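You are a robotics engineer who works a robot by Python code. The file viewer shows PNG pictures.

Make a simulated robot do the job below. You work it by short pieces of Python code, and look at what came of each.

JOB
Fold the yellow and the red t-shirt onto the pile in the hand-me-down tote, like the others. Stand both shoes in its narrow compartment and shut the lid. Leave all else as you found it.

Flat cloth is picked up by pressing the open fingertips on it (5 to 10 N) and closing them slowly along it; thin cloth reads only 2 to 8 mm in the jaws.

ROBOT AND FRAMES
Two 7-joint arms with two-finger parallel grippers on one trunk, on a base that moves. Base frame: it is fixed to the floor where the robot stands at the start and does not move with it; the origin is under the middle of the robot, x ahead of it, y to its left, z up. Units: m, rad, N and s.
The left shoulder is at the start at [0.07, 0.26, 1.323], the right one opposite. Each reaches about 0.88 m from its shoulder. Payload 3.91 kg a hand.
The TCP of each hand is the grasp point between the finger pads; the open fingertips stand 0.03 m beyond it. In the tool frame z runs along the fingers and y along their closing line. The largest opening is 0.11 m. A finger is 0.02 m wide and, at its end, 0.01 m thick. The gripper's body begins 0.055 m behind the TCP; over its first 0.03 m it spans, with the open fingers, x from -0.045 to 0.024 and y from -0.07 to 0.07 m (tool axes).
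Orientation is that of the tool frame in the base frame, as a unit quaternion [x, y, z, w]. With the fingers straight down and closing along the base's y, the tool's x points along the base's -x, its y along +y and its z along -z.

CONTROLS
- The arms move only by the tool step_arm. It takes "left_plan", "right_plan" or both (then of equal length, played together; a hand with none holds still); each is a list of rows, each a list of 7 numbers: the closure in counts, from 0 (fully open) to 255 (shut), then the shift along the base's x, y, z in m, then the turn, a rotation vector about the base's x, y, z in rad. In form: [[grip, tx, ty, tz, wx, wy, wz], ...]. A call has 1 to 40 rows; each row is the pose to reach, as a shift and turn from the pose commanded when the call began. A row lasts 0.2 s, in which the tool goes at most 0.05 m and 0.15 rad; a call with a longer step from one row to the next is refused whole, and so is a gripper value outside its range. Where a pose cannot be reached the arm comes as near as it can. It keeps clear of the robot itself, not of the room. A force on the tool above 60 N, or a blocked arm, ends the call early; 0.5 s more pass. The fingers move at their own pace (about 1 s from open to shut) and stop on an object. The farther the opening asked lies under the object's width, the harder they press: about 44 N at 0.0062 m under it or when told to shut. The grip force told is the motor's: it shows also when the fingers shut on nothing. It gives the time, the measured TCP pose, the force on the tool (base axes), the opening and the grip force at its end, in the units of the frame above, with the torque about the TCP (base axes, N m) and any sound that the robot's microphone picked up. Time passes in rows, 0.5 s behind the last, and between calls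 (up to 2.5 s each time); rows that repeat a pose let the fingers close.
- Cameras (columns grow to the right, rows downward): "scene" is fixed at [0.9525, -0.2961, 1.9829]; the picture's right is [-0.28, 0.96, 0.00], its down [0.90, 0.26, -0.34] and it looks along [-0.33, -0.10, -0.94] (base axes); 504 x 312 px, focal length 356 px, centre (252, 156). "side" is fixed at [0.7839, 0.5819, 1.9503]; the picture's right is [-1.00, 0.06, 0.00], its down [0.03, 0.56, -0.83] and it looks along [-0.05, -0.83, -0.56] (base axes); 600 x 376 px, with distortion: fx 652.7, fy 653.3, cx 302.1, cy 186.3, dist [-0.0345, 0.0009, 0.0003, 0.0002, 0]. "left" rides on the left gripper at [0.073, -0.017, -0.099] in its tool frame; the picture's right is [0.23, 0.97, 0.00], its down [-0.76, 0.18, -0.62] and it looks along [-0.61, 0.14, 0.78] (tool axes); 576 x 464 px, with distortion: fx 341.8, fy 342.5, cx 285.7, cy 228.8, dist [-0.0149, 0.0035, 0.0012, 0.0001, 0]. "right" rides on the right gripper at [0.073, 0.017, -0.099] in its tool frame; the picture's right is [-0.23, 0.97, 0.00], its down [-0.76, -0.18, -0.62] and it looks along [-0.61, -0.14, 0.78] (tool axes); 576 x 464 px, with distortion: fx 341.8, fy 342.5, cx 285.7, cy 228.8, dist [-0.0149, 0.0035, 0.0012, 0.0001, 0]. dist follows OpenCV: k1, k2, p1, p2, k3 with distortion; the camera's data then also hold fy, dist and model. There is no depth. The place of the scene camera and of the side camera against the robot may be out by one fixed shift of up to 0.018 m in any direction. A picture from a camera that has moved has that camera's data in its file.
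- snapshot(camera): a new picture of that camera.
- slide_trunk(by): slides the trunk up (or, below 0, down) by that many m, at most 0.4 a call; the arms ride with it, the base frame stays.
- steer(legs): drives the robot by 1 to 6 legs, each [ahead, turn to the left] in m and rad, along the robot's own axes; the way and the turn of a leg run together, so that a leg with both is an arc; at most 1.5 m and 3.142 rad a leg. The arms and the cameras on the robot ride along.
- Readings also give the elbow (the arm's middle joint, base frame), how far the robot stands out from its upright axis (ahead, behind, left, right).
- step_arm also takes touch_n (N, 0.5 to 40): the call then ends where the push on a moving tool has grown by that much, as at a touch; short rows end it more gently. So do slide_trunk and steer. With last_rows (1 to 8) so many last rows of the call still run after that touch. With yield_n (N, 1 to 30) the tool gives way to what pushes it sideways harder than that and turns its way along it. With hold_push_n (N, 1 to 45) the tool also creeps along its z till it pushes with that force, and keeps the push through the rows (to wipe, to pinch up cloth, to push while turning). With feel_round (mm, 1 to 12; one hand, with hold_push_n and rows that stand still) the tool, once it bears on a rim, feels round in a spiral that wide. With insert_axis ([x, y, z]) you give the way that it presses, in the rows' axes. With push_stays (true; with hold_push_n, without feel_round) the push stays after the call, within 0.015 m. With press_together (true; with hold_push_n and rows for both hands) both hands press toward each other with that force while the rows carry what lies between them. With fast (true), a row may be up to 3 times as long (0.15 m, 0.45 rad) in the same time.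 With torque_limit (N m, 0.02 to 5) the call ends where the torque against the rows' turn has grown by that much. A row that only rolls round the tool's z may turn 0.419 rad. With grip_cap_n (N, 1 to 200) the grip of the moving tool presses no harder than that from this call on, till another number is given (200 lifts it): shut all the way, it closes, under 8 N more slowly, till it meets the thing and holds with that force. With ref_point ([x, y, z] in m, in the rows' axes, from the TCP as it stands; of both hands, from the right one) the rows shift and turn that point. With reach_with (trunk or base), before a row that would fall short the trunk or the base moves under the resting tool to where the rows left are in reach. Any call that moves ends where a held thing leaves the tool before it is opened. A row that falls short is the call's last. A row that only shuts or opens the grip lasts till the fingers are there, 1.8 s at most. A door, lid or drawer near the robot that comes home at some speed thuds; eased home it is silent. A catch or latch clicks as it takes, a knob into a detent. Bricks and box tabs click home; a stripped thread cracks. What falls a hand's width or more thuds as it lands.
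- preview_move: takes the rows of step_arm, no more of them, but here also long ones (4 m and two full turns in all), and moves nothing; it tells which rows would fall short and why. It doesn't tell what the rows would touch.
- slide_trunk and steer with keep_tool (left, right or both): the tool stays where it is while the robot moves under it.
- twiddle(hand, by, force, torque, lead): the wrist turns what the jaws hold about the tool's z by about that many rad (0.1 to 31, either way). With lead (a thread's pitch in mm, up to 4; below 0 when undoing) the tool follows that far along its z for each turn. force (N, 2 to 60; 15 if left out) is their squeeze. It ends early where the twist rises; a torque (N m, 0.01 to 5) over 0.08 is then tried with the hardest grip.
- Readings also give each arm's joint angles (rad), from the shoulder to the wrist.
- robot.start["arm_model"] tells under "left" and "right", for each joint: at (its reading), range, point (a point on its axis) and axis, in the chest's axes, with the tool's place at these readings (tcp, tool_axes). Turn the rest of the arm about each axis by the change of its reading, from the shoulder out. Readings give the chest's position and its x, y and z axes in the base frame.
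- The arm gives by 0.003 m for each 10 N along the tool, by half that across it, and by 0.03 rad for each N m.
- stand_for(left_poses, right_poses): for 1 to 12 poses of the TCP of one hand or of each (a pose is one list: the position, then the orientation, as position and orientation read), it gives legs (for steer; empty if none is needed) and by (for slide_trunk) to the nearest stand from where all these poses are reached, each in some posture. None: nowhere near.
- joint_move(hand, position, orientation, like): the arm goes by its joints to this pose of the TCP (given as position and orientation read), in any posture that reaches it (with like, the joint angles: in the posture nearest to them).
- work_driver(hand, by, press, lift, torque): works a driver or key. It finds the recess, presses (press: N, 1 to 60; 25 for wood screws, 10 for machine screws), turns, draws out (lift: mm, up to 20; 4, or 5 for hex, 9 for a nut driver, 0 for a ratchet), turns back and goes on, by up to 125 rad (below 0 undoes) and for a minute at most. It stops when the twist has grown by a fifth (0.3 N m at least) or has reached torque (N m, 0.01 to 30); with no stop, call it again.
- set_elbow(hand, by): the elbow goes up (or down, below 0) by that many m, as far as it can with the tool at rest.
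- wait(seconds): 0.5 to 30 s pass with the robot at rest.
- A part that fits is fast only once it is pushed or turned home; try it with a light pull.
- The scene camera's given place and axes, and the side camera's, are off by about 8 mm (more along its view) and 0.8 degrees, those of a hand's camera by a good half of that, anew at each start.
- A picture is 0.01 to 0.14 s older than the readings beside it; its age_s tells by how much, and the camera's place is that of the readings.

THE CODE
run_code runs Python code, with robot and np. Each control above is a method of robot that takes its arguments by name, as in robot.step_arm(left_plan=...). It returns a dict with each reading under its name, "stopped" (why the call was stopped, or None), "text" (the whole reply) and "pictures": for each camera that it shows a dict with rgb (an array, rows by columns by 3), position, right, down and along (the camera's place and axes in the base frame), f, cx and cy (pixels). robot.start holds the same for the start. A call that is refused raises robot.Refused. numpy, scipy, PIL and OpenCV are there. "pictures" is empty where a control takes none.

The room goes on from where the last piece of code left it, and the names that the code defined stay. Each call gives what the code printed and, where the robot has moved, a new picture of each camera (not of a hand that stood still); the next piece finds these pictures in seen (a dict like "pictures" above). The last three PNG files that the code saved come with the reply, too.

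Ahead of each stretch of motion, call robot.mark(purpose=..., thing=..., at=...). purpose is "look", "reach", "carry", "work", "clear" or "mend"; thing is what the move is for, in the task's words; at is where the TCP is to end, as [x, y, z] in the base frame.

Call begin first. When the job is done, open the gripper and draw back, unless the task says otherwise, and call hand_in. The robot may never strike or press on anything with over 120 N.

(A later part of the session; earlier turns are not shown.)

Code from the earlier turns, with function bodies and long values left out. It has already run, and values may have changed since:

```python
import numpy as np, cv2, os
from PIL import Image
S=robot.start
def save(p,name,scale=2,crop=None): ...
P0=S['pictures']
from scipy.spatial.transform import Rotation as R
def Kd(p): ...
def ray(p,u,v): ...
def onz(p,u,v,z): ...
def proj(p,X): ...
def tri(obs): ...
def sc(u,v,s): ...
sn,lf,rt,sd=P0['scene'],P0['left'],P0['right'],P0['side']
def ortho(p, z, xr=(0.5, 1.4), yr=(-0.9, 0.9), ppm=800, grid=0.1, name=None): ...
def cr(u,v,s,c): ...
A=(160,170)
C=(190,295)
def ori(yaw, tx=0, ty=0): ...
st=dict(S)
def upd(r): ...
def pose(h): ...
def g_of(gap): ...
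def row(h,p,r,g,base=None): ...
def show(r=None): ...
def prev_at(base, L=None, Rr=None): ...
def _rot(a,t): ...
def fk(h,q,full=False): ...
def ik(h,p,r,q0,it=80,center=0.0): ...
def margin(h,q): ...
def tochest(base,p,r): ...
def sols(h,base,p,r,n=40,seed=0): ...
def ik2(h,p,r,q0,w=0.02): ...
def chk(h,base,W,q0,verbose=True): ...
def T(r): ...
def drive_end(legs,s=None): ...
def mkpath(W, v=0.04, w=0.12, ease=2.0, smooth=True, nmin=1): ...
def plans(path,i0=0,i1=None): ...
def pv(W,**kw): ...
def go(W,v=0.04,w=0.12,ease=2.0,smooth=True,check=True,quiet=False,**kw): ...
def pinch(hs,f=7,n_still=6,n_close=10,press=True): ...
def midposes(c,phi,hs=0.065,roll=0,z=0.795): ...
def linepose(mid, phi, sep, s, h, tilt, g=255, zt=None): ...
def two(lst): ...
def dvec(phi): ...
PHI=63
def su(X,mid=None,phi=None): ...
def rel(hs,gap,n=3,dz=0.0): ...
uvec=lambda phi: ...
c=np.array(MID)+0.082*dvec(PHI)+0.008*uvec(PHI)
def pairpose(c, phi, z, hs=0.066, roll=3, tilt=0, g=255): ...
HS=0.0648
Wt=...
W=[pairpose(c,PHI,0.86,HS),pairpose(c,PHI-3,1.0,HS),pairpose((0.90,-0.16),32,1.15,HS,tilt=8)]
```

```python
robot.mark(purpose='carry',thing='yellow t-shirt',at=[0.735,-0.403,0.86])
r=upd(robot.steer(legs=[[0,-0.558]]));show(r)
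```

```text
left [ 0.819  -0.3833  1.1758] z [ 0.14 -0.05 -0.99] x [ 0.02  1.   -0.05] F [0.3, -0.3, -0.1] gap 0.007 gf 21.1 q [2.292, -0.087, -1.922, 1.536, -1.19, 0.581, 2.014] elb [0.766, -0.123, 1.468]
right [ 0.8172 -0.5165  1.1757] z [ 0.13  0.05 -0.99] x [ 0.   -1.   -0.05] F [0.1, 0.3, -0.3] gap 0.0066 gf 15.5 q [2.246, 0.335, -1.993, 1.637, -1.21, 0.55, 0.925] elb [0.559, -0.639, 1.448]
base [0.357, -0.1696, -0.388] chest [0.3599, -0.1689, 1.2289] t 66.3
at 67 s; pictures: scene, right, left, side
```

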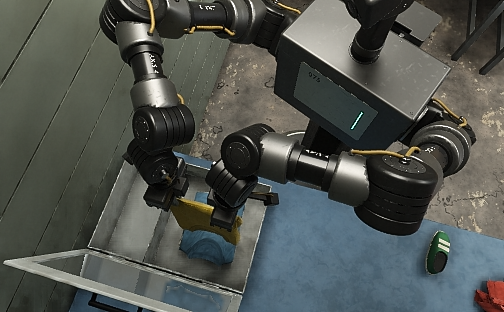

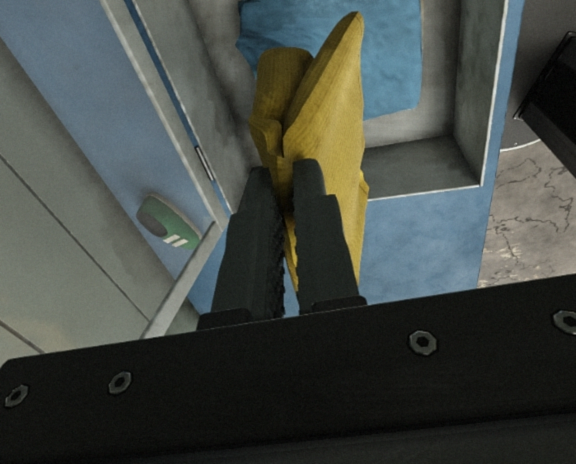

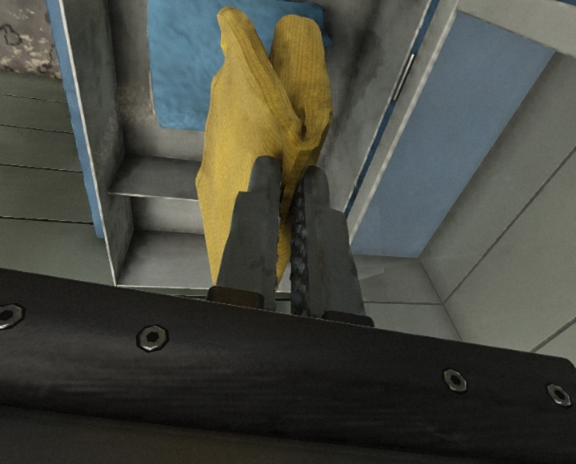

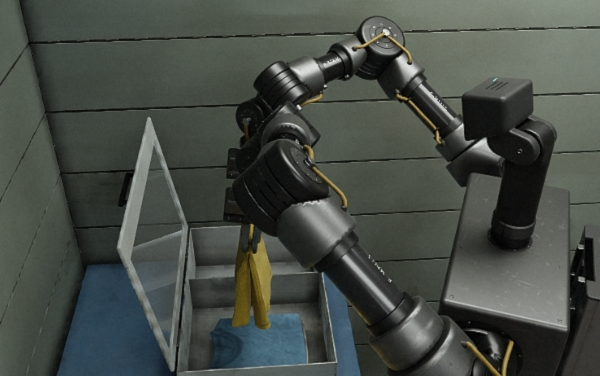

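```python
P4=dict(seen);l,r_,sd4=seen['left'],seen['right'],seen['side']
save(sd4,'a.png',6,crop=(170,215,350,376))
print('pile near-left',tri([(r_,419,108),(sn,*cr(680,272,8,A))]), onz(r_,419,108,0.81))
print('pile near-right',tri([(l,160,126),(sd,*cr(755,127,7,C))]),onz(l,160,126,0.81))
print('collar R',onz(r_,236,43,0.808),'sh L',onz(l,323,8,0.808))
print('rim near-left',onz(r_,481,185,0.905),tri([(r_,481,185),(lf,*sc(236,316,2.5)),(rt,*sc(1034,411,2.5))]))
print('rim near-right',onz(l,116,286,0.905),'div near',onz(l,108,192,0.877))
ortho(l,0.81,xr=(0.6,1.05),yr=(-0.7,-0.25),ppm=1600,grid=0.05,name='b.png');ortho(r_,0.81,xr=(0.6,1.05),yr=(-0.7,-0.25),ppm=1600,grid=0.05,name='c.png');
print('hem end L',tri([(l,232,12),(sd4,265,328)]),'collar end L',tri([(l,300,18),(sd4,240,326)]))
```

```text
pile near-left (array([ 0.7172, -0.3892,  0.8341]), [0.003, 0.003]) [ 0.71014958 -0.37729982  0.81      ]
pile near-right (array([ 0.7277, -0.5355,  0.8288]), [0.0003, 0.0003]) [ 0.72474404 -0.54546281  0.81      ]
collar R [ 0.92856825 -0.50228683  0.808     ] sh L [ 0.9084094 -0.3657221  0.808    ]
rim near-left [ 0.65283797 -0.31128171  0.905     ] (array([ 0.6526, -0.3087,  0.9003]), [0.0015, 0.0023, 0.003])
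rim near-right [ 0.66753015 -0.7815391   0.905     ] div near [ 0.66691921 -0.61623417  0.877     ]
hem end L (array([ 0.8015, -0.3621,  0.963 ]), [0.0017, 0.0017]) collar end L (array([ 0.8509, -0.3532,  0.9804]), [0.0023, 0.0023])
at 67 s; pictures: a.png, b.png, c.png
```

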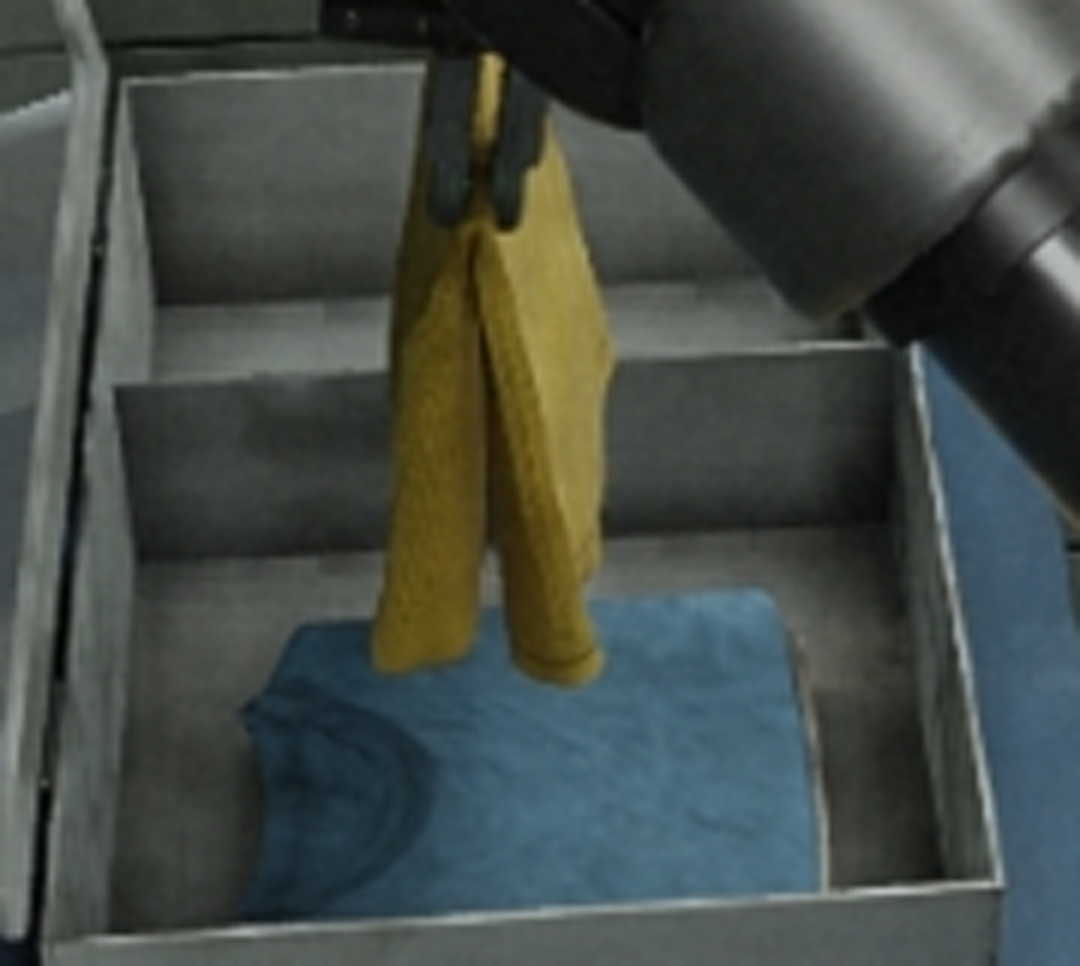

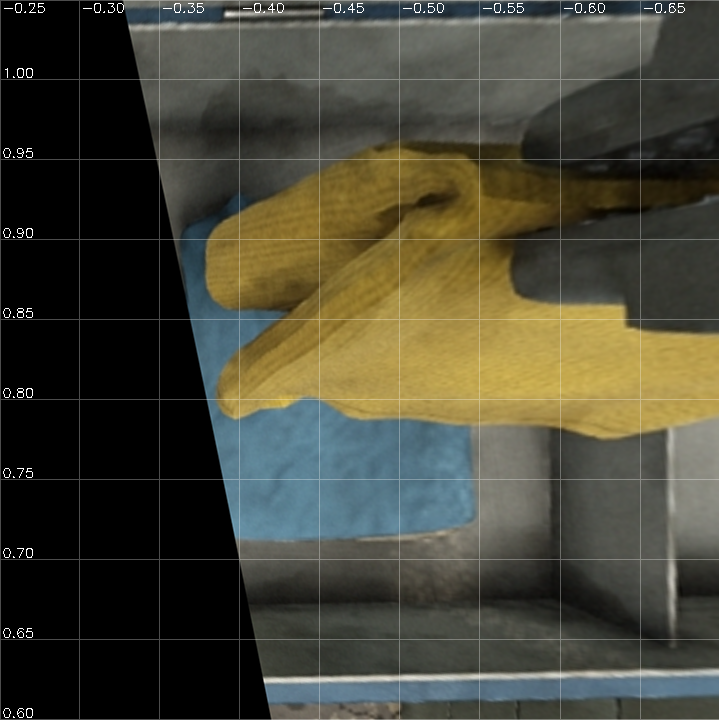

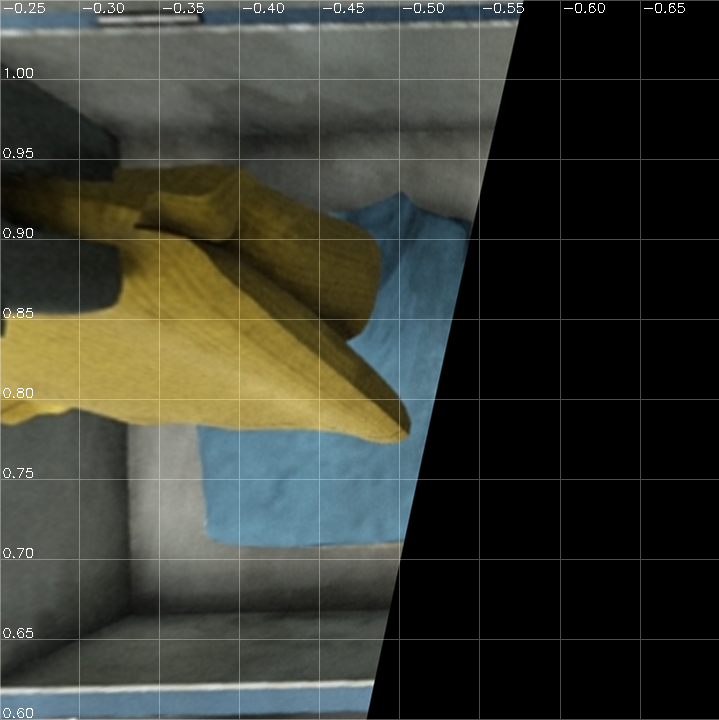

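```python
YC=-0.457;PH=1.0
W=[pairpose((0.90,YC),PH,1.10,HS,tilt=12),pairpose((0.938,YC),PH,1.04,HS,tilt=14),pairpose((0.935,YC),PH,1.008,HS,tilt=14),pairpose((0.875,YC),PH,0.995,HS,tilt=20),pairpose((0.815,YC),PH,0.955,HS,tilt=25)]
robot.mark(purpose='carry',thing='yellow t-shirt',at=[0.735,-0.392,0.87])
r=go(two(W),v=[0.025,0.02,0.014,0.016,0.016],w=0.06,ease=2)
save(seen['side'],'a.png',6,crop=(170,215,350,376))
```

```text
left [ 0.8014 -0.3917  0.9826] z [ 0.42 -0.04 -0.91] x [-0.    1.   -0.05] F [0.4, -0.8, 0.0] gap 0.007 gf 20.6 q [1.958, -0.286, -2.053, 1.721, -1.22, -0.051, 2.375] elb [0.781, -0.206, 1.35]
right [ 0.8033 -0.5242  0.9822] z [ 0.42  0.06 -0.91] x [ 0.04 -1.   -0.05] F [0.6, 0.2, -0.3] gap 0.0066 gf 14.8 q [1.895, 0.515, -2.093, 2.018, -0.86, -0.244, 1.009] elb [0.567, -0.713, 1.324]
base [0.357, -0.1696, -0.388] chest [0.3597, -0.1697, 1.2292] t 71.9
at 72 s; pictures: scene, right, left, side, a.png
```

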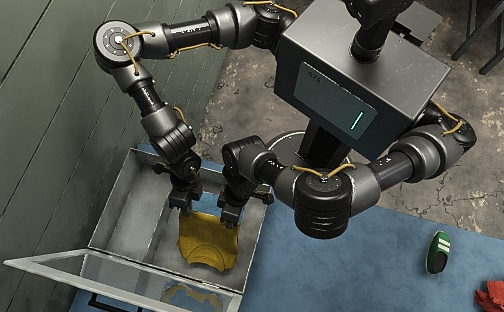

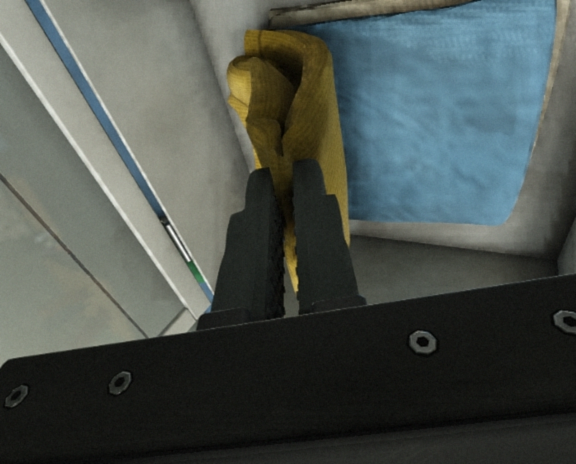

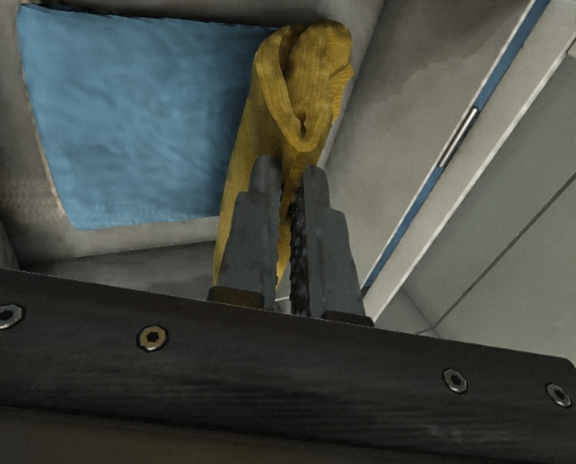

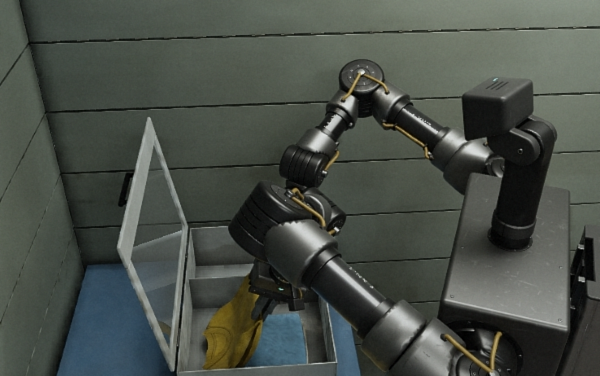

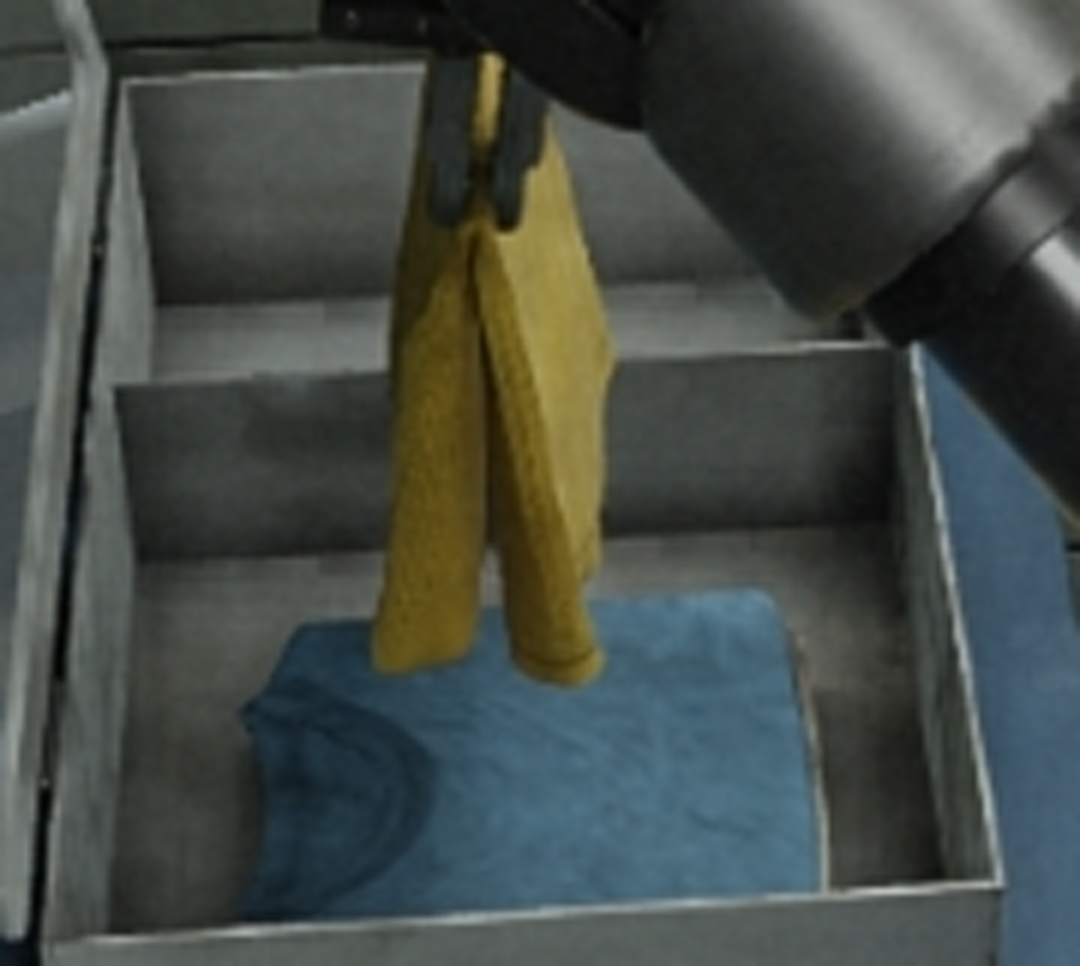

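```python
W=[pairpose((0.765,YC),PH,0.895,HS,tilt=20),pairpose((0.736,YC),PH,0.845,HS,tilt=8)]
r=go(two(W),v=0.015,w=0.06,ease=2)
```

```text
left [ 0.7294 -0.3907  0.874 ] z [ 0.14 -0.05 -0.99] x [-0.01  1.   -0.06] F [0.3, -0.4, 0.3] gap 0.007 gf 20.0 q [1.663, -0.255, -2.037, 1.67, -1.129, -0.099, 2.321] elb [0.808, -0.206, 1.248]
right [ 0.7323 -0.5233  0.8742] z [ 0.14  0.05 -0.99] x [ 0.02 -1.   -0.05] F [0.0, 0.0, 0.1] gap 0.0066 gf 15.4 q [1.724, 0.461, -2.19, 1.972, -0.894, -0.169, 1.025] elb [0.592, -0.704, 1.264]
base [0.357, -0.1696, -0.388] chest [0.3588, -0.1701, 1.2287] t 74.9
at 75 s; pictures: scene, right, left, side
```

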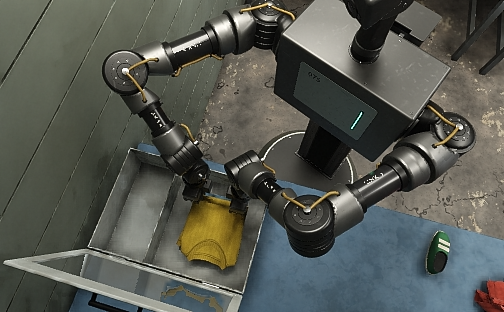

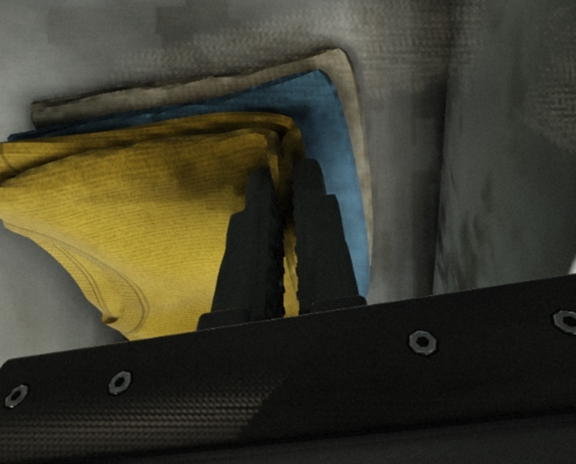

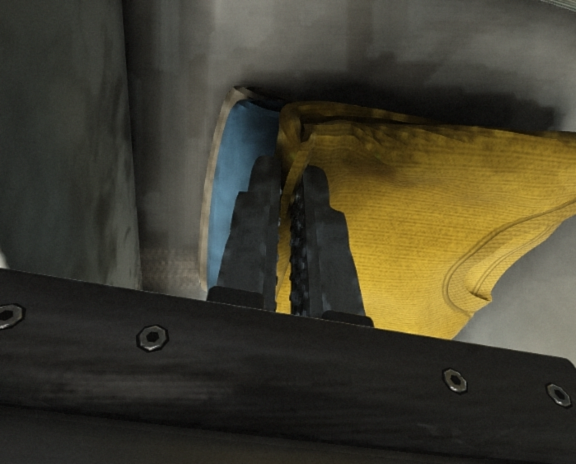

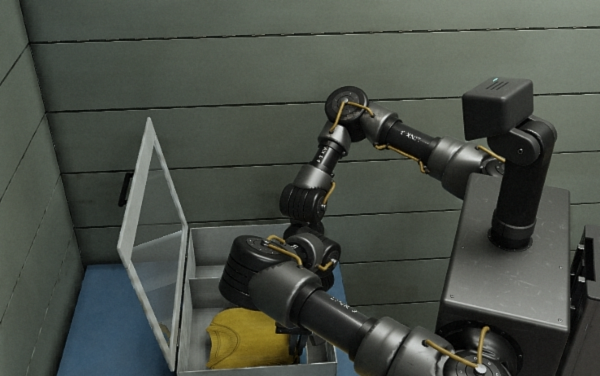

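```python
robot.mark(purpose='clear',thing='yellow t-shirt',at=[0.74,-0.3,1.08])
rel(['left','right'],0.04,n=4,dz=0.003)
g4=g_of(0.04)
W=[pairpose((0.734,YC),PH,0.92,HS+0.003,tilt=5,g=g4),((np.array([0.83,-0.16,1.12]),ori(-110),g_of(0.06)),(np.array([0.76,-0.50,1.10]),ori(80),g_of(0.06)))]
r=go(two(W),v=0.035)
```

```text
left [ 0.8295 -0.1589  1.1206] z [-0.  0. -1.] x [0.35 0.94 0.  ] F [0.0, -0.2, 0.1] gap 0.0608 gf 0.1 q [2.246, 0.49, -1.939, 2.162, -1.213, 0.473, 1.682] elb [0.838, 0.08, 1.438]
right [ 0.7597 -0.4996  1.0999] z [ 0.01  0.   -1.  ] x [-0.17 -0.99 -0.  ] F [0.0, -0.2, 0.0] gap 0.0608 gf 0.0 q [2.169, 0.346, -2.019, 1.887, -1.171, 0.459, 1.292] elb [0.572, -0.649, 1.425]
base [0.357, -0.1696, -0.388] chest [0.3594, -0.1694, 1.2297] t 84.8
at 85 s; pictures: scene, right, left, side
```

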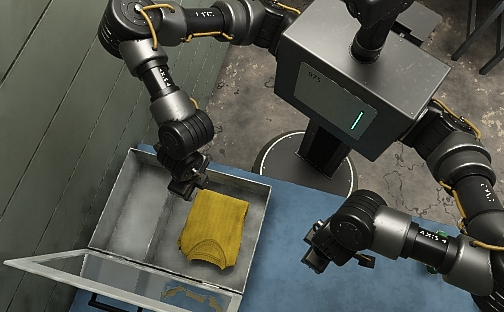

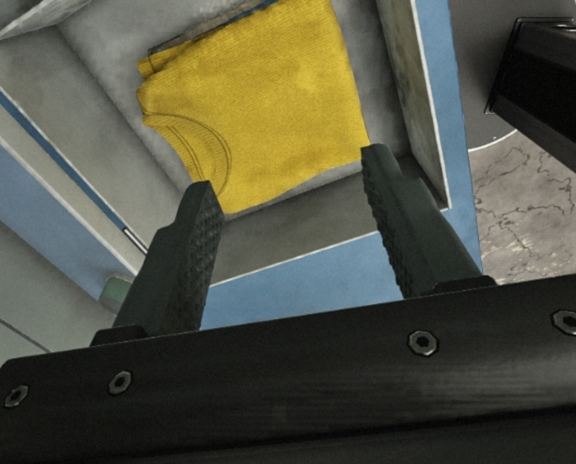

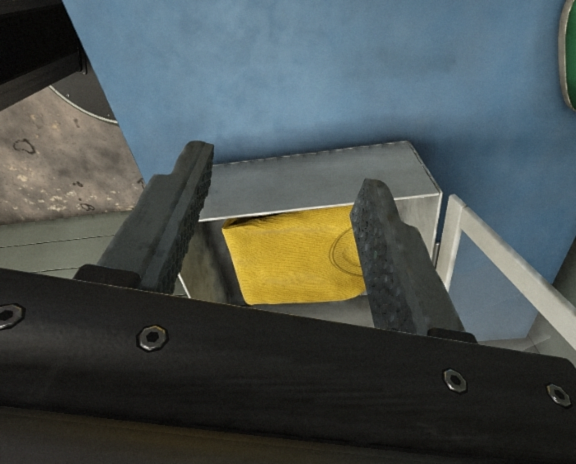

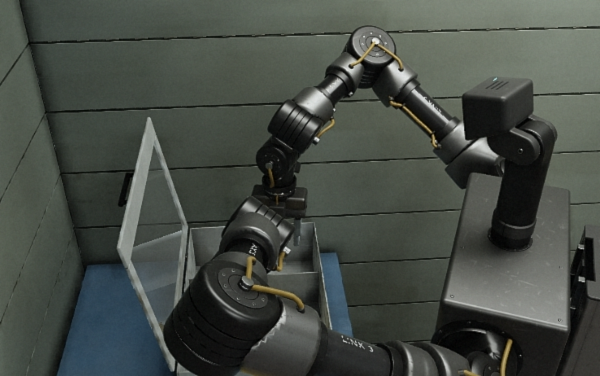

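```python
P5=dict(seen)
robot.mark(purpose='reach',thing='red t-shirt',at=[0.75,0.52,0.85])
r=upd(robot.steer(legs=[[0,0.388+np.radians(25)]]));show(r)
W={'left':[((0.69,0.47,1.0),ori(25),g_of(0.08))],'right':[((0.80,0.14,1.08),ori(100,8,0),g_of(0.08))]}
print(pv(W))
```

```text
left [0.6745 0.1799 1.1206] z [-0. -0. -1.] x [-0.45  0.89  0.  ] F [0.3, 0.3, 0.1] gap 0.0608 gf 0.1 q [2.244, 0.492, -1.937, 2.159, -1.215, 0.475, 1.681] elb [0.506, 0.351, 1.438]
right [ 0.8739 -0.1042  1.0995] z [ 0.    0.01 -1.  ] x [ 0.6  -0.8  -0.01] F [0.0, -0.1, 0.0] gap 0.0608 gf 0.1 q [2.169, 0.346, -2.018, 1.89, -1.173, 0.457, 1.293] elb [0.854, -0.342, 1.425]
base [0.3613, -0.1685, 0.426] chest [0.3598, -0.1702, 1.2297] t 87.5
15 rows: every row is in reach
at 87 s; pictures: scene, right, left, side
```

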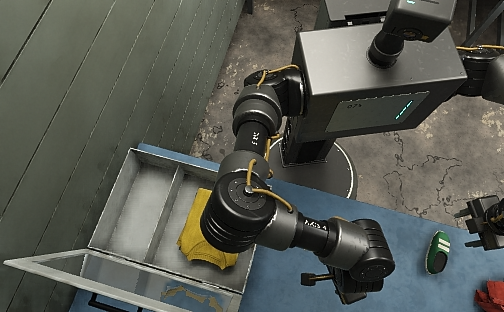

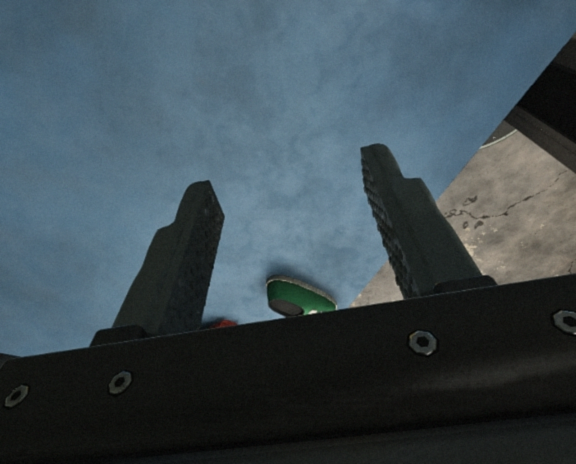

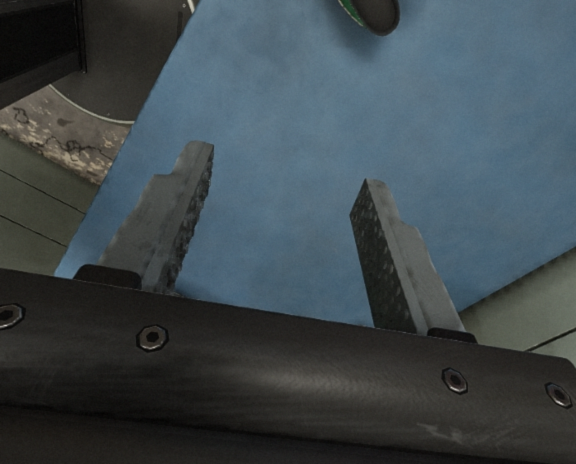

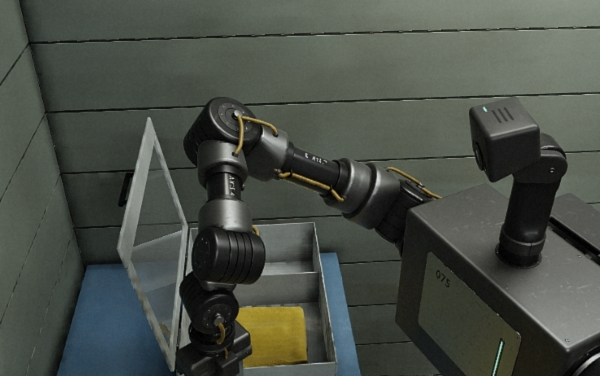

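```python
CAMT={}
for h in ('left','right'):
    p=P0[h];t=np.array(S[h+'_position']);q=R.from_quat(S[h+'_orientation']).inv()
    CAMT[h]={k:q.apply(np.array(p[k])-(t if k=='position' else 0)) for k in ('position','right','down','along')}
def camat(h,p,r):
    c={k:v for k,v in P0[h].items() if k!='rgb'}
    for k,v in CAMT[h].items(): c[k]=r.apply(v)+(np.array(p) if k=='position' else 0)
    return c
red=np.array([[0.69,0.55,0.78],[0.88,0.55,0.78],[0.79,0.42,0.78],[0.8,0.68,0.78],[0.79,0.55,0.8]])
for p,r in (((0.69,0.47,1.0),ori(25)),((0.70,0.49,1.0),ori(30)),((0.72,0.5,0.98),ori(20)),((0.71,0.5,1.02),ori(20))):
    print(proj(camat('left',p,r),red).round(0).tolist())
for p,r in (((0.80,0.14,1.08),ori(100,8,0)),((0.8,0.18,1.08),ori(90,18,0))):
    print(proj(camat('right',p,r),red).round(0).tolist())
W={'left':[((0.70,0.49,1.0),ori(25),0)],'right':[((0.80,0.18,1.06),ori(90,18,0),0)]}
r=go(W)
```

```text
[[352.0, 123.0], [241.0, 241.0], [180.0, 121.0], [363.0, 252.0], [287.0, 202.0]]
[[341.0, 106.0], [219.0, 224.0], [161.0, 88.0], [343.0, 244.0], [268.0, 185.0]]
[[357.0, 76.0], [245.0, 227.0], [162.0, 92.0], [381.0, 230.0], [290.0, 177.0]]
[[343.0, 74.0], [244.0, 212.0], [170.0, 88.0], [368.0, 215.0], [284.0, 165.0]]
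[[356.0, 260.0], [253.0, 264.0], [300.0, 210.0], [298.0, 300.0], [302.0, 271.0]]
[[383.0, 185.0], [274.0, 206.0], [314.0, 141.0], [328.0, 236.0], [326.0, 206.0]]
left [0.6992 0.4909 0.9996] z [ 0. -0. -1.] x [-0.91 -0.42  0.  ] F [0.3, 0.0, 0.4] gap 0.1088 gf 0.2 q [1.944, 0.749, -2.232, 1.302, -1.253, 0.37, 2.103] elb [0.472, 0.43, 1.319]
right [0.799  0.1805 1.06  ] z [ 0.    0.31 -0.95] x [-0.   -0.95 -0.31] F [0.1, 0.0, 0.1] gap 0.1088 gf 0.0 q [1.911, -0.197, -1.841, 1.272, -1.033, 0.3, 2.011] elb [0.804, -0.14, 1.343]
base [0.3612, -0.1685, 0.426] chest [0.359, -0.1693, 1.2294] t 91.0
at 91 s; pictures: scene, right, left, side
```

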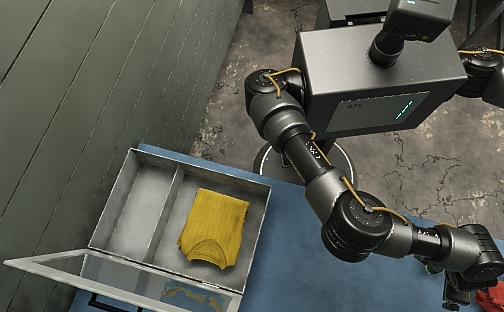

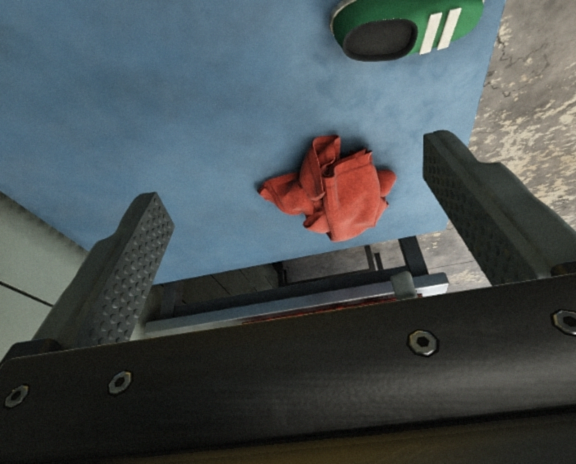

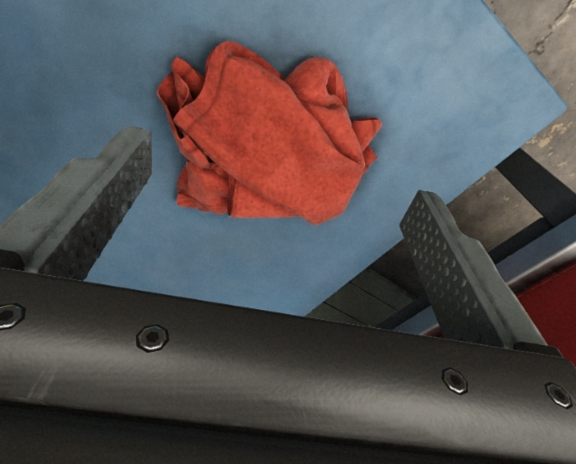

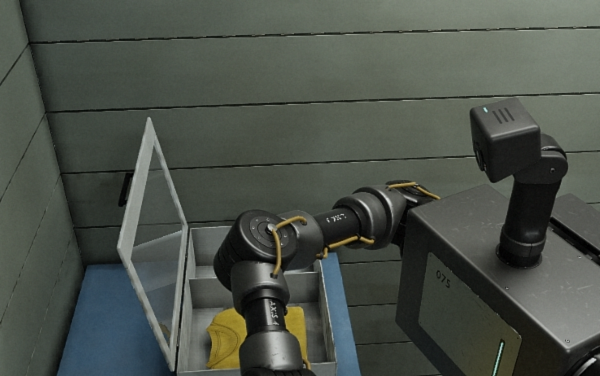

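```python
P6=dict(seen)
def enh(p,name,scale,crop,clip=3.0):
    im=np.ascontiguousarray(p['rgb'][crop[1]:crop[3],crop[0]:crop[2]])
    im=cv2.resize(im,None,fx=scale,fy=scale,interpolation=cv2.INTER_LANCZOS4)
    lab=cv2.cvtColor(im,cv2.COLOR_RGB2LAB);lab[...,0]=cv2.createCLAHE(clip,(4,4)).apply(lab[...,0])
    Image.fromarray(cv2.cvtColor(lab,cv2.COLOR_LAB2RGB)).save(name)
enh(seen['left'],'a.png',5,(140,25,400,240))
enh(seen['right'],'b.png',8,(245,120,405,250))
enh(lf,'c.png',9,(470,190,576,290))
```

```text
at 91 s; pictures: a.png, b.png, c.png
```

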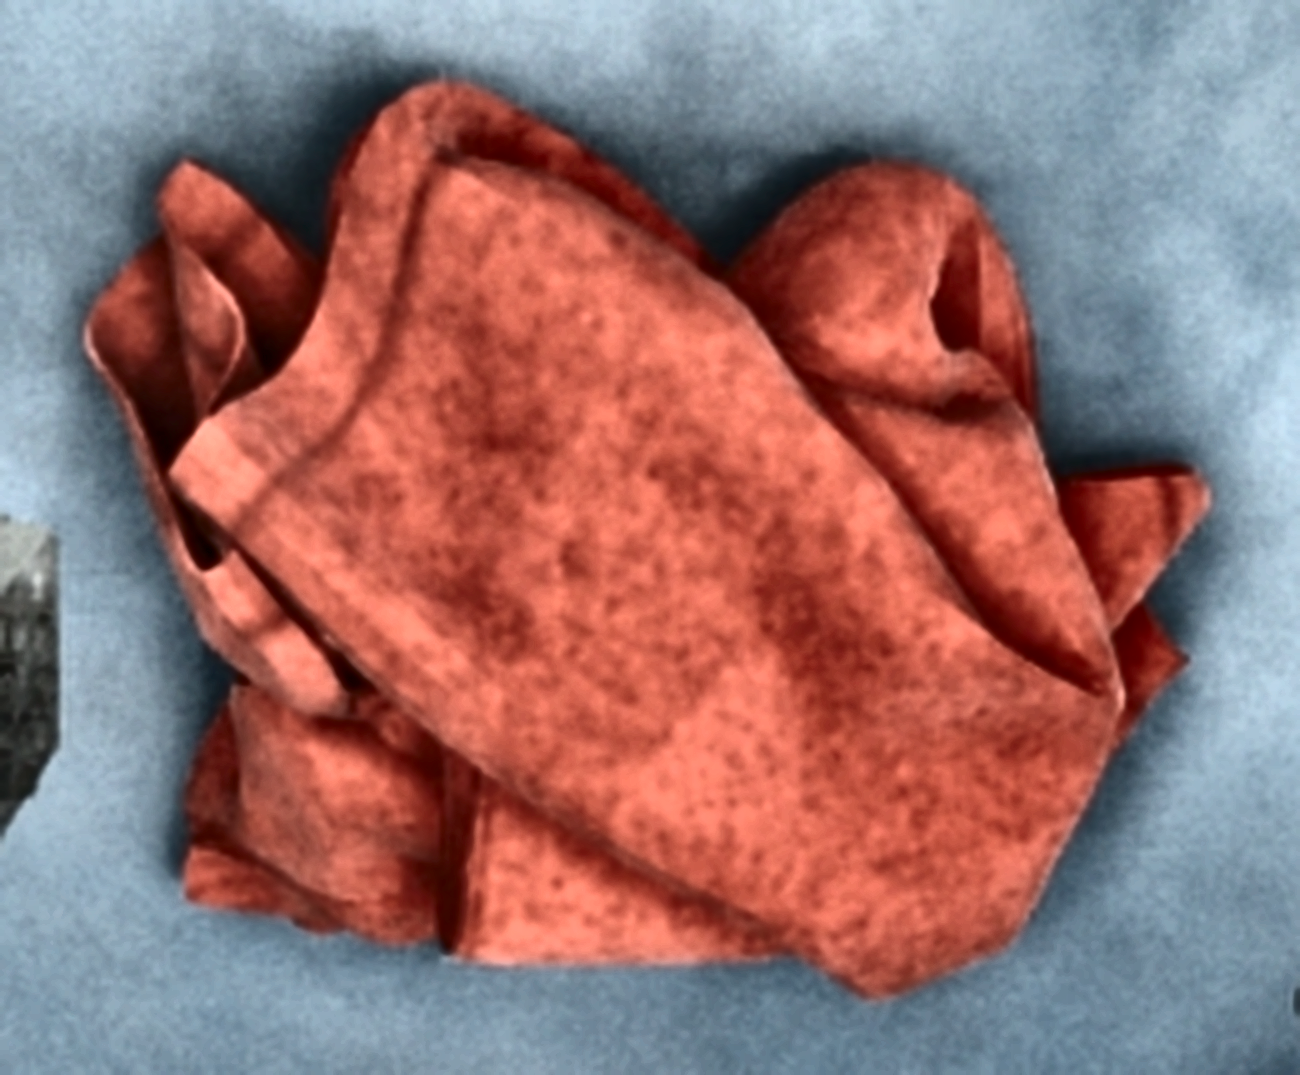

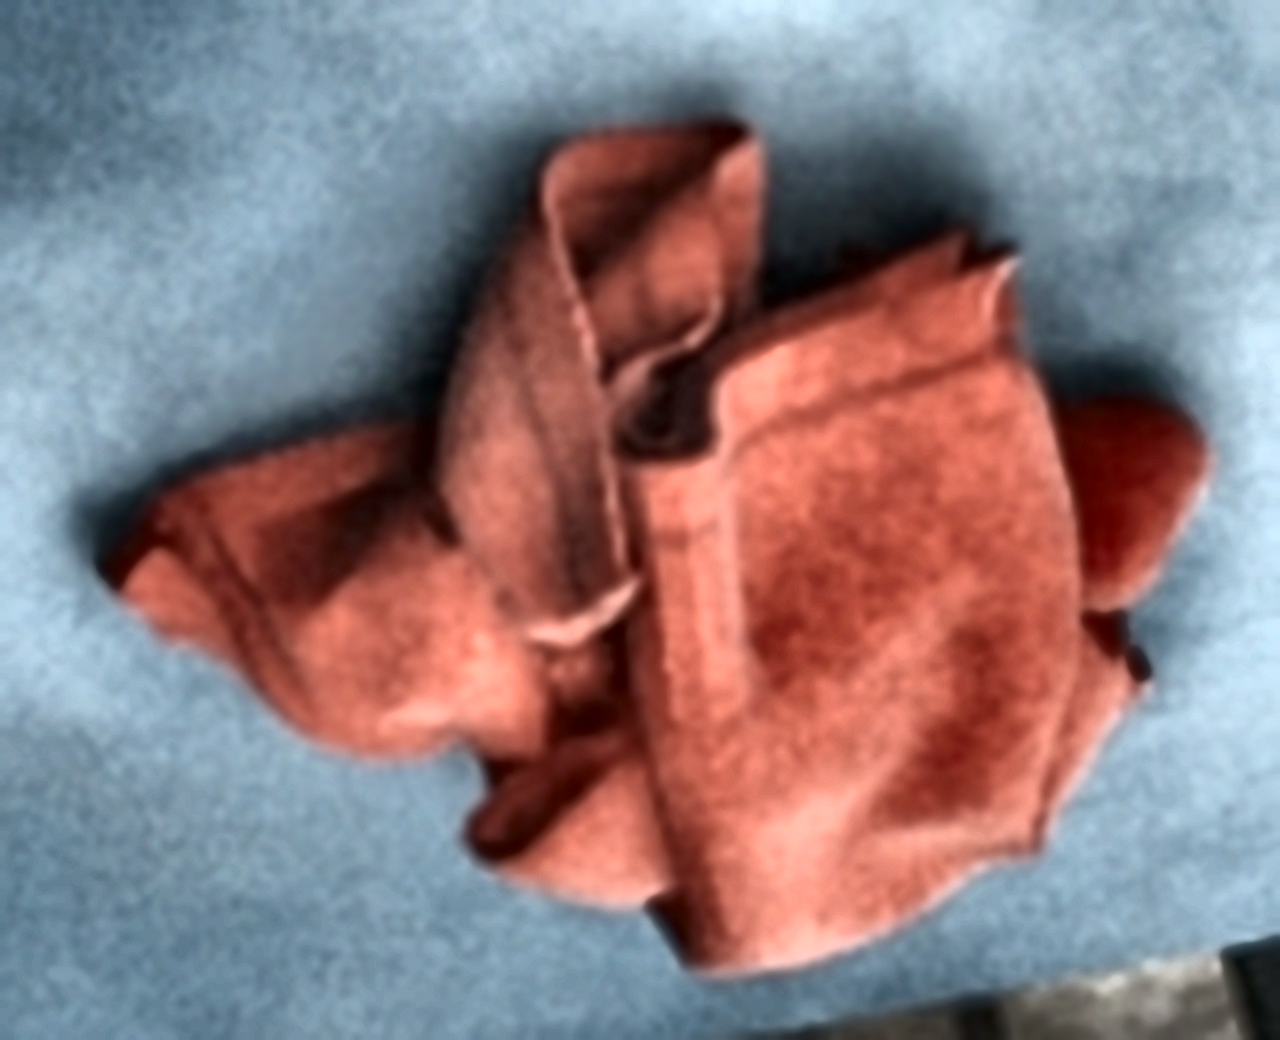

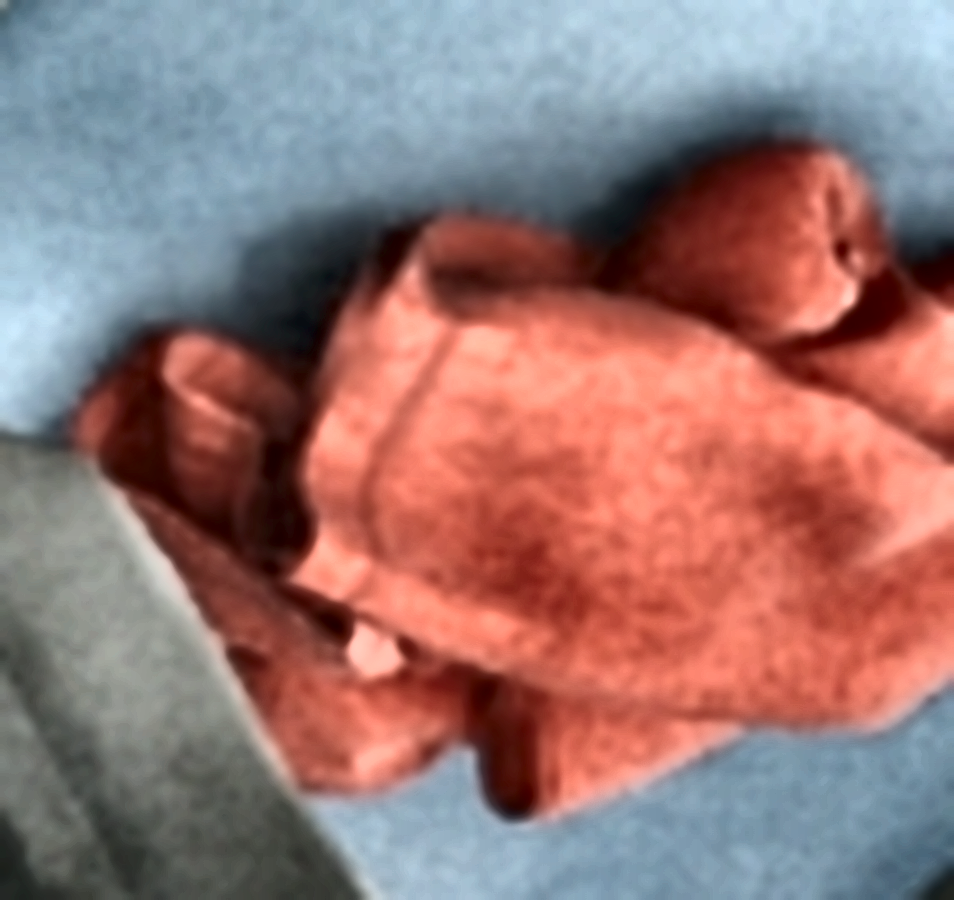

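```python
l,r_=P6['left'],P6['right']
La=lambda u,v:(l,*cr(u,v,5,(140,25)));Rb=lambda u,v:(r_,*cr(u,v,8,(245,120)));Lc=lambda u,v:(lf,*cr(u,v,9,(470,190)))
F={'A outer':[La(170,475),Rb(632,462),Lc(290,580)],'A inner':[La(212,420),Rb(718,452),Lc(322,540)],'A stitch':[La(232,535),Rb(640,545),Lc(352,607)],
'hem mid':[La(300,345),Rb(725,370),Lc(303,470)],'hem fold':[La(440,85),Rb(1018,258),Lc(430,222)],'stitch fold':[La(440,155),Rb(1010,350),Lc(452,325)],
'B tab':[La(208,568),Rb(640,580),Lc(352,625)],'B tab end':[La(345,705),Rb(525,632),Lc(385,672)],'loop':[La(88,335),Rb(548,165),Lc(75,430)],'tip':[La(185,160),Rb(755,135),Lc(175,340)],
'far fold':[La(875,995),Rb(690,965)],'far2':[La(1120,700),Rb(1045,850)],'collar':[La(185,885),Rb(105,570)],'roll':[La(455,955),Rb(480,855),Lc(510,815)],'sleeve':[La(1205,480),Rb(1148,670)]}
for k,o in F.items(): print(k,tri(o), tri(o[:2])[0])
```

```text
A outer (array([0.783 , 0.4365, 0.823 ]), [0.0029, 0.0047, 0.0057]) [0.7843 0.4356 0.8174]
A inner (array([0.7698, 0.4371, 0.8236]), [0.0023, 0.0038, 0.0048]) [0.7703 0.4367 0.8186]
A stitch (array([0.7836, 0.45  , 0.8288]), [0.0036, 0.0044, 0.0054]) [0.7849 0.4491 0.8238]
hem mid (array([0.764 , 0.4421, 0.8008]), [0.0064, 0.0045, 0.0066]) [0.7636 0.4428 0.7931]
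hem fold (array([0.7108, 0.4412, 0.7879]), [0.0024, 0.0034, 0.0052]) [0.7129 0.4392 0.7864]
stitch fold (array([0.7181, 0.4445, 0.8071]), [0.0023, 0.0034, 0.0041]) [0.7177 0.4448 0.8019]
B tab (array([0.7856, 0.4491, 0.8355]), [0.0019, 0.0029, 0.0035]) [0.7867 0.4483 0.8328]
B tab end (array([0.8074, 0.4824, 0.8169]), [0.0047, 0.0046, 0.0062]) [0.8088 0.4822 0.8109]
loop (array([0.7892, 0.4104, 0.7748]), [0.0009, 0.0032, 0.0037]) [0.7906 0.4092 0.772 ]
tip (array([0.7532, 0.4111, 0.7794]), [0.0027, 0.0045, 0.0051]) [0.7537 0.4103 0.7733]
far fold (array([0.7933, 0.6011, 0.8178]), [0.0011, 0.0011]) [0.7933 0.6011 0.8178]
far2 (array([0.7151, 0.5948, 0.8098]), [0.0004, 0.0004]) [0.7151 0.5948 0.8098]
collar (array([0.8897, 0.4807, 0.7769]), [0.0019, 0.0019]) [0.8897 0.4807 0.7769]
roll (array([0.8276, 0.5224, 0.8363]), [0.0027, 0.0028, 0.0046]) [0.8282 0.5228 0.8322]
sleeve (array([0.6825, 0.5953, 0.7673]), [0.0004, 0.0004]) [0.6825 0.5953 0.7673]
at 91 s; pictures: none, as the robot has not moved
```

```python
rA=ori(-180,35,0);zA=rA.apply([0,0,1]);print(zA,rA.apply([1,0,0]))
edge=np.array([0.765,0.438,0.819])
pre=edge-0.075*zA
W={'left':[((0.72,0.45,0.99),ori(-78,15,0),g_of(0.07)),(pre,rA,g_of(0.045))],'right':[((0.80,0.06,1.06),ori(90,18,0),0),((0.80,0.02,1.06),ori(90,25,0),0)]}
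print(pv(W))
W2={'left':W['left']+[(edge-0.01*zA,rA,255),((0.765,0.44,1.0),ori(-170,10,0),255),((0.78,0.3,1.3),ori(-110,0,0),255)]}
W2['right']=W['right']+[W['right'][-1]]*3
print(pv(W2))
```

```text
[ 0.          0.57357644 -0.81915204] [1.00000000e+00 1.00317193e-16 7.02428547e-17]
33 rows: left hand would fall short: row 29, 30, 31, 32, 33 (row 29: joint 5, 7 at its end (1 is at the shoulder); short by 0.004 m and 2.269 rad; another posture of the arm reaches the last pose; with reach_with the robot looks for a place from which the rows are in reach)
50 rows: left hand would fall short: row 24, 25, 26, 27, 28, 29, 30, 31, 32, 33, 34 (row 24: joint 5, 7 at its end (1 is at the shoulder); short by 0.004 m and 2.304 rad; another posture of the arm reaches the last pose; with reach_with the robot looks for a place from which the rows are in reach)
at 91 s; pictures: scene, side
```

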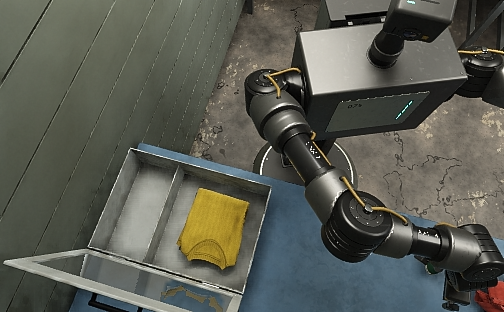

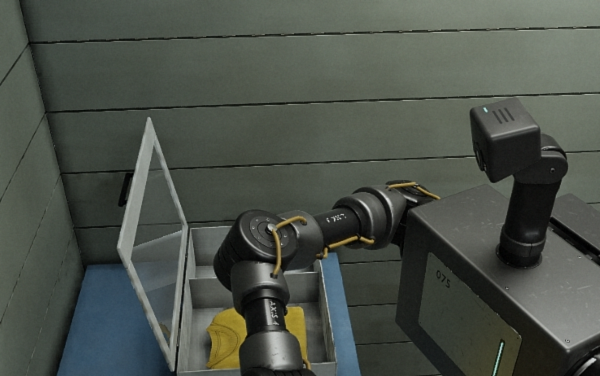

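```python
def rows_for(h,lst):
    out=[];prev=np.zeros(3)
    for a in lst:
        rw=row(h,*a);v=np.array(rw[4:]);n=np.linalg.norm(v)
        if n>1e-6:
            c=[v/n*(n+k*2*np.pi) for k in (-1,0,1)];v=min(c,key=lambda x:np.linalg.norm(x-prev))
        prev=v;out.append(rw[:4]+[float(x) for x in v])
    return out
def plans(path,i0=0,i1=None): return {h+'_plan':rows_for(h,path[h][i0:i1]) for h in path}
def pv(W,**kw):
    path=mkpath(W,**kw);n=len(next(iter(path.values())))
    idx=np.unique(np.linspace(0,n-1,min(n,40)).round().astype(int))
    try: r=robot.preview_move(**{h+'_plan':rows_for(h,[path[h][i] for i in idx]) for h in path})
    except robot.Refused as e: return 'REFUSED '+str(e)
    return '%d rows: '%n+r['text'][:700]
print(pv(W));print(pv(W2))
def here(): return (st['chest position'][0],st['chest position'][1],np.degrees(st['robot x, y, heading'][2]),st['chest position'][2])
chk('left',here(),[w[:2] for w in W2['left']],st['left_joint angles']);
```

```text
33 rows: every row is in reach
50 rows: every row is in reach
   l [0.72 0.45 0.99] [ 1.96  0.65 -2.26  1.55 -1.24  0.08  0.63] err 0.000 m 0.22 elb [0.5  0.41 1.33]
   l [0.76 0.39 0.88] [ 1.68  0.31 -2.32  1.46 -1.28 -0.27 -0.8 ] err 0.000 m 0.18 elb [0.61 0.33 1.25]
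   l [0.76 0.43 0.83] [ 1.5   0.39 -2.16  1.24 -1.26 -0.42 -1.03] err 0.000 m 0.21 elb [0.59 0.35 1.19]
   l [0.76 0.44 1.  ] [ 1.93  0.54 -2.24  1.33 -1.23  0.24 -1.07] err 0.000 m 0.23 elb [0.54 0.39 1.33]
   l [0.78 0.3  1.3 ] [ 2.49  0.12 -2.57  1.14 -1.37  1.14 -0.13] err 0.000 m 0.00 elb [0.53 0.23 1.51]
at 91 s; pictures: scene, side
```

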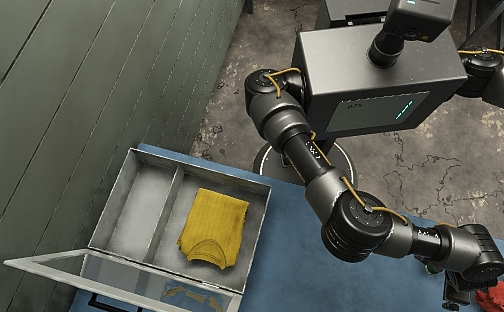

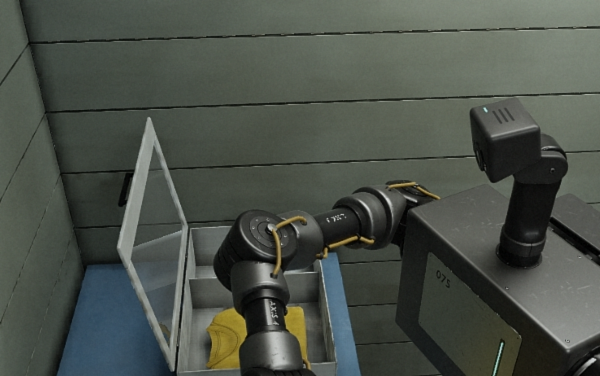

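```python
W={'left':[((0.72,0.45,0.99),ori(-78,15,0),g_of(0.07)),(pre,rA,g_of(0.045))],'right':[((0.83,0.0,1.06),ori(95,40,0),0),((0.85,-0.10,1.06),R.from_euler('z',15,degrees=True)*ori(90,62,0),0)]}
robot.mark(purpose='reach',thing='red t-shirt',at=list(edge))
r=go(W,w=0.14)
```

```text
left [0.7659 0.3944 0.8801] z [ 0.    0.57 -0.82] x [ 1. -0. -0.] F [0.6, 0.0, 0.7] gap 0.0468 gf 0.0 q [1.698, 0.291, -2.368, 1.464, -1.246, -0.244, -0.791] elb [0.615, 0.329, 1.254]
right [ 0.8512 -0.1005  1.0602] z [-0.23  0.85 -0.47] x [ 0.13 -0.45 -0.88] F [0.4, 0.3, 0.0] gap 0.1088 gf 0.0 q [1.559, 1.004, -1.721, 2.135, -0.391, 0.204, 1.346] elb [0.864, -0.559, 1.222]
base [0.3612, -0.1685, 0.426] chest [0.3594, -0.1697, 1.2294] t 97.1
at 97 s; pictures: scene, right, left, side
```

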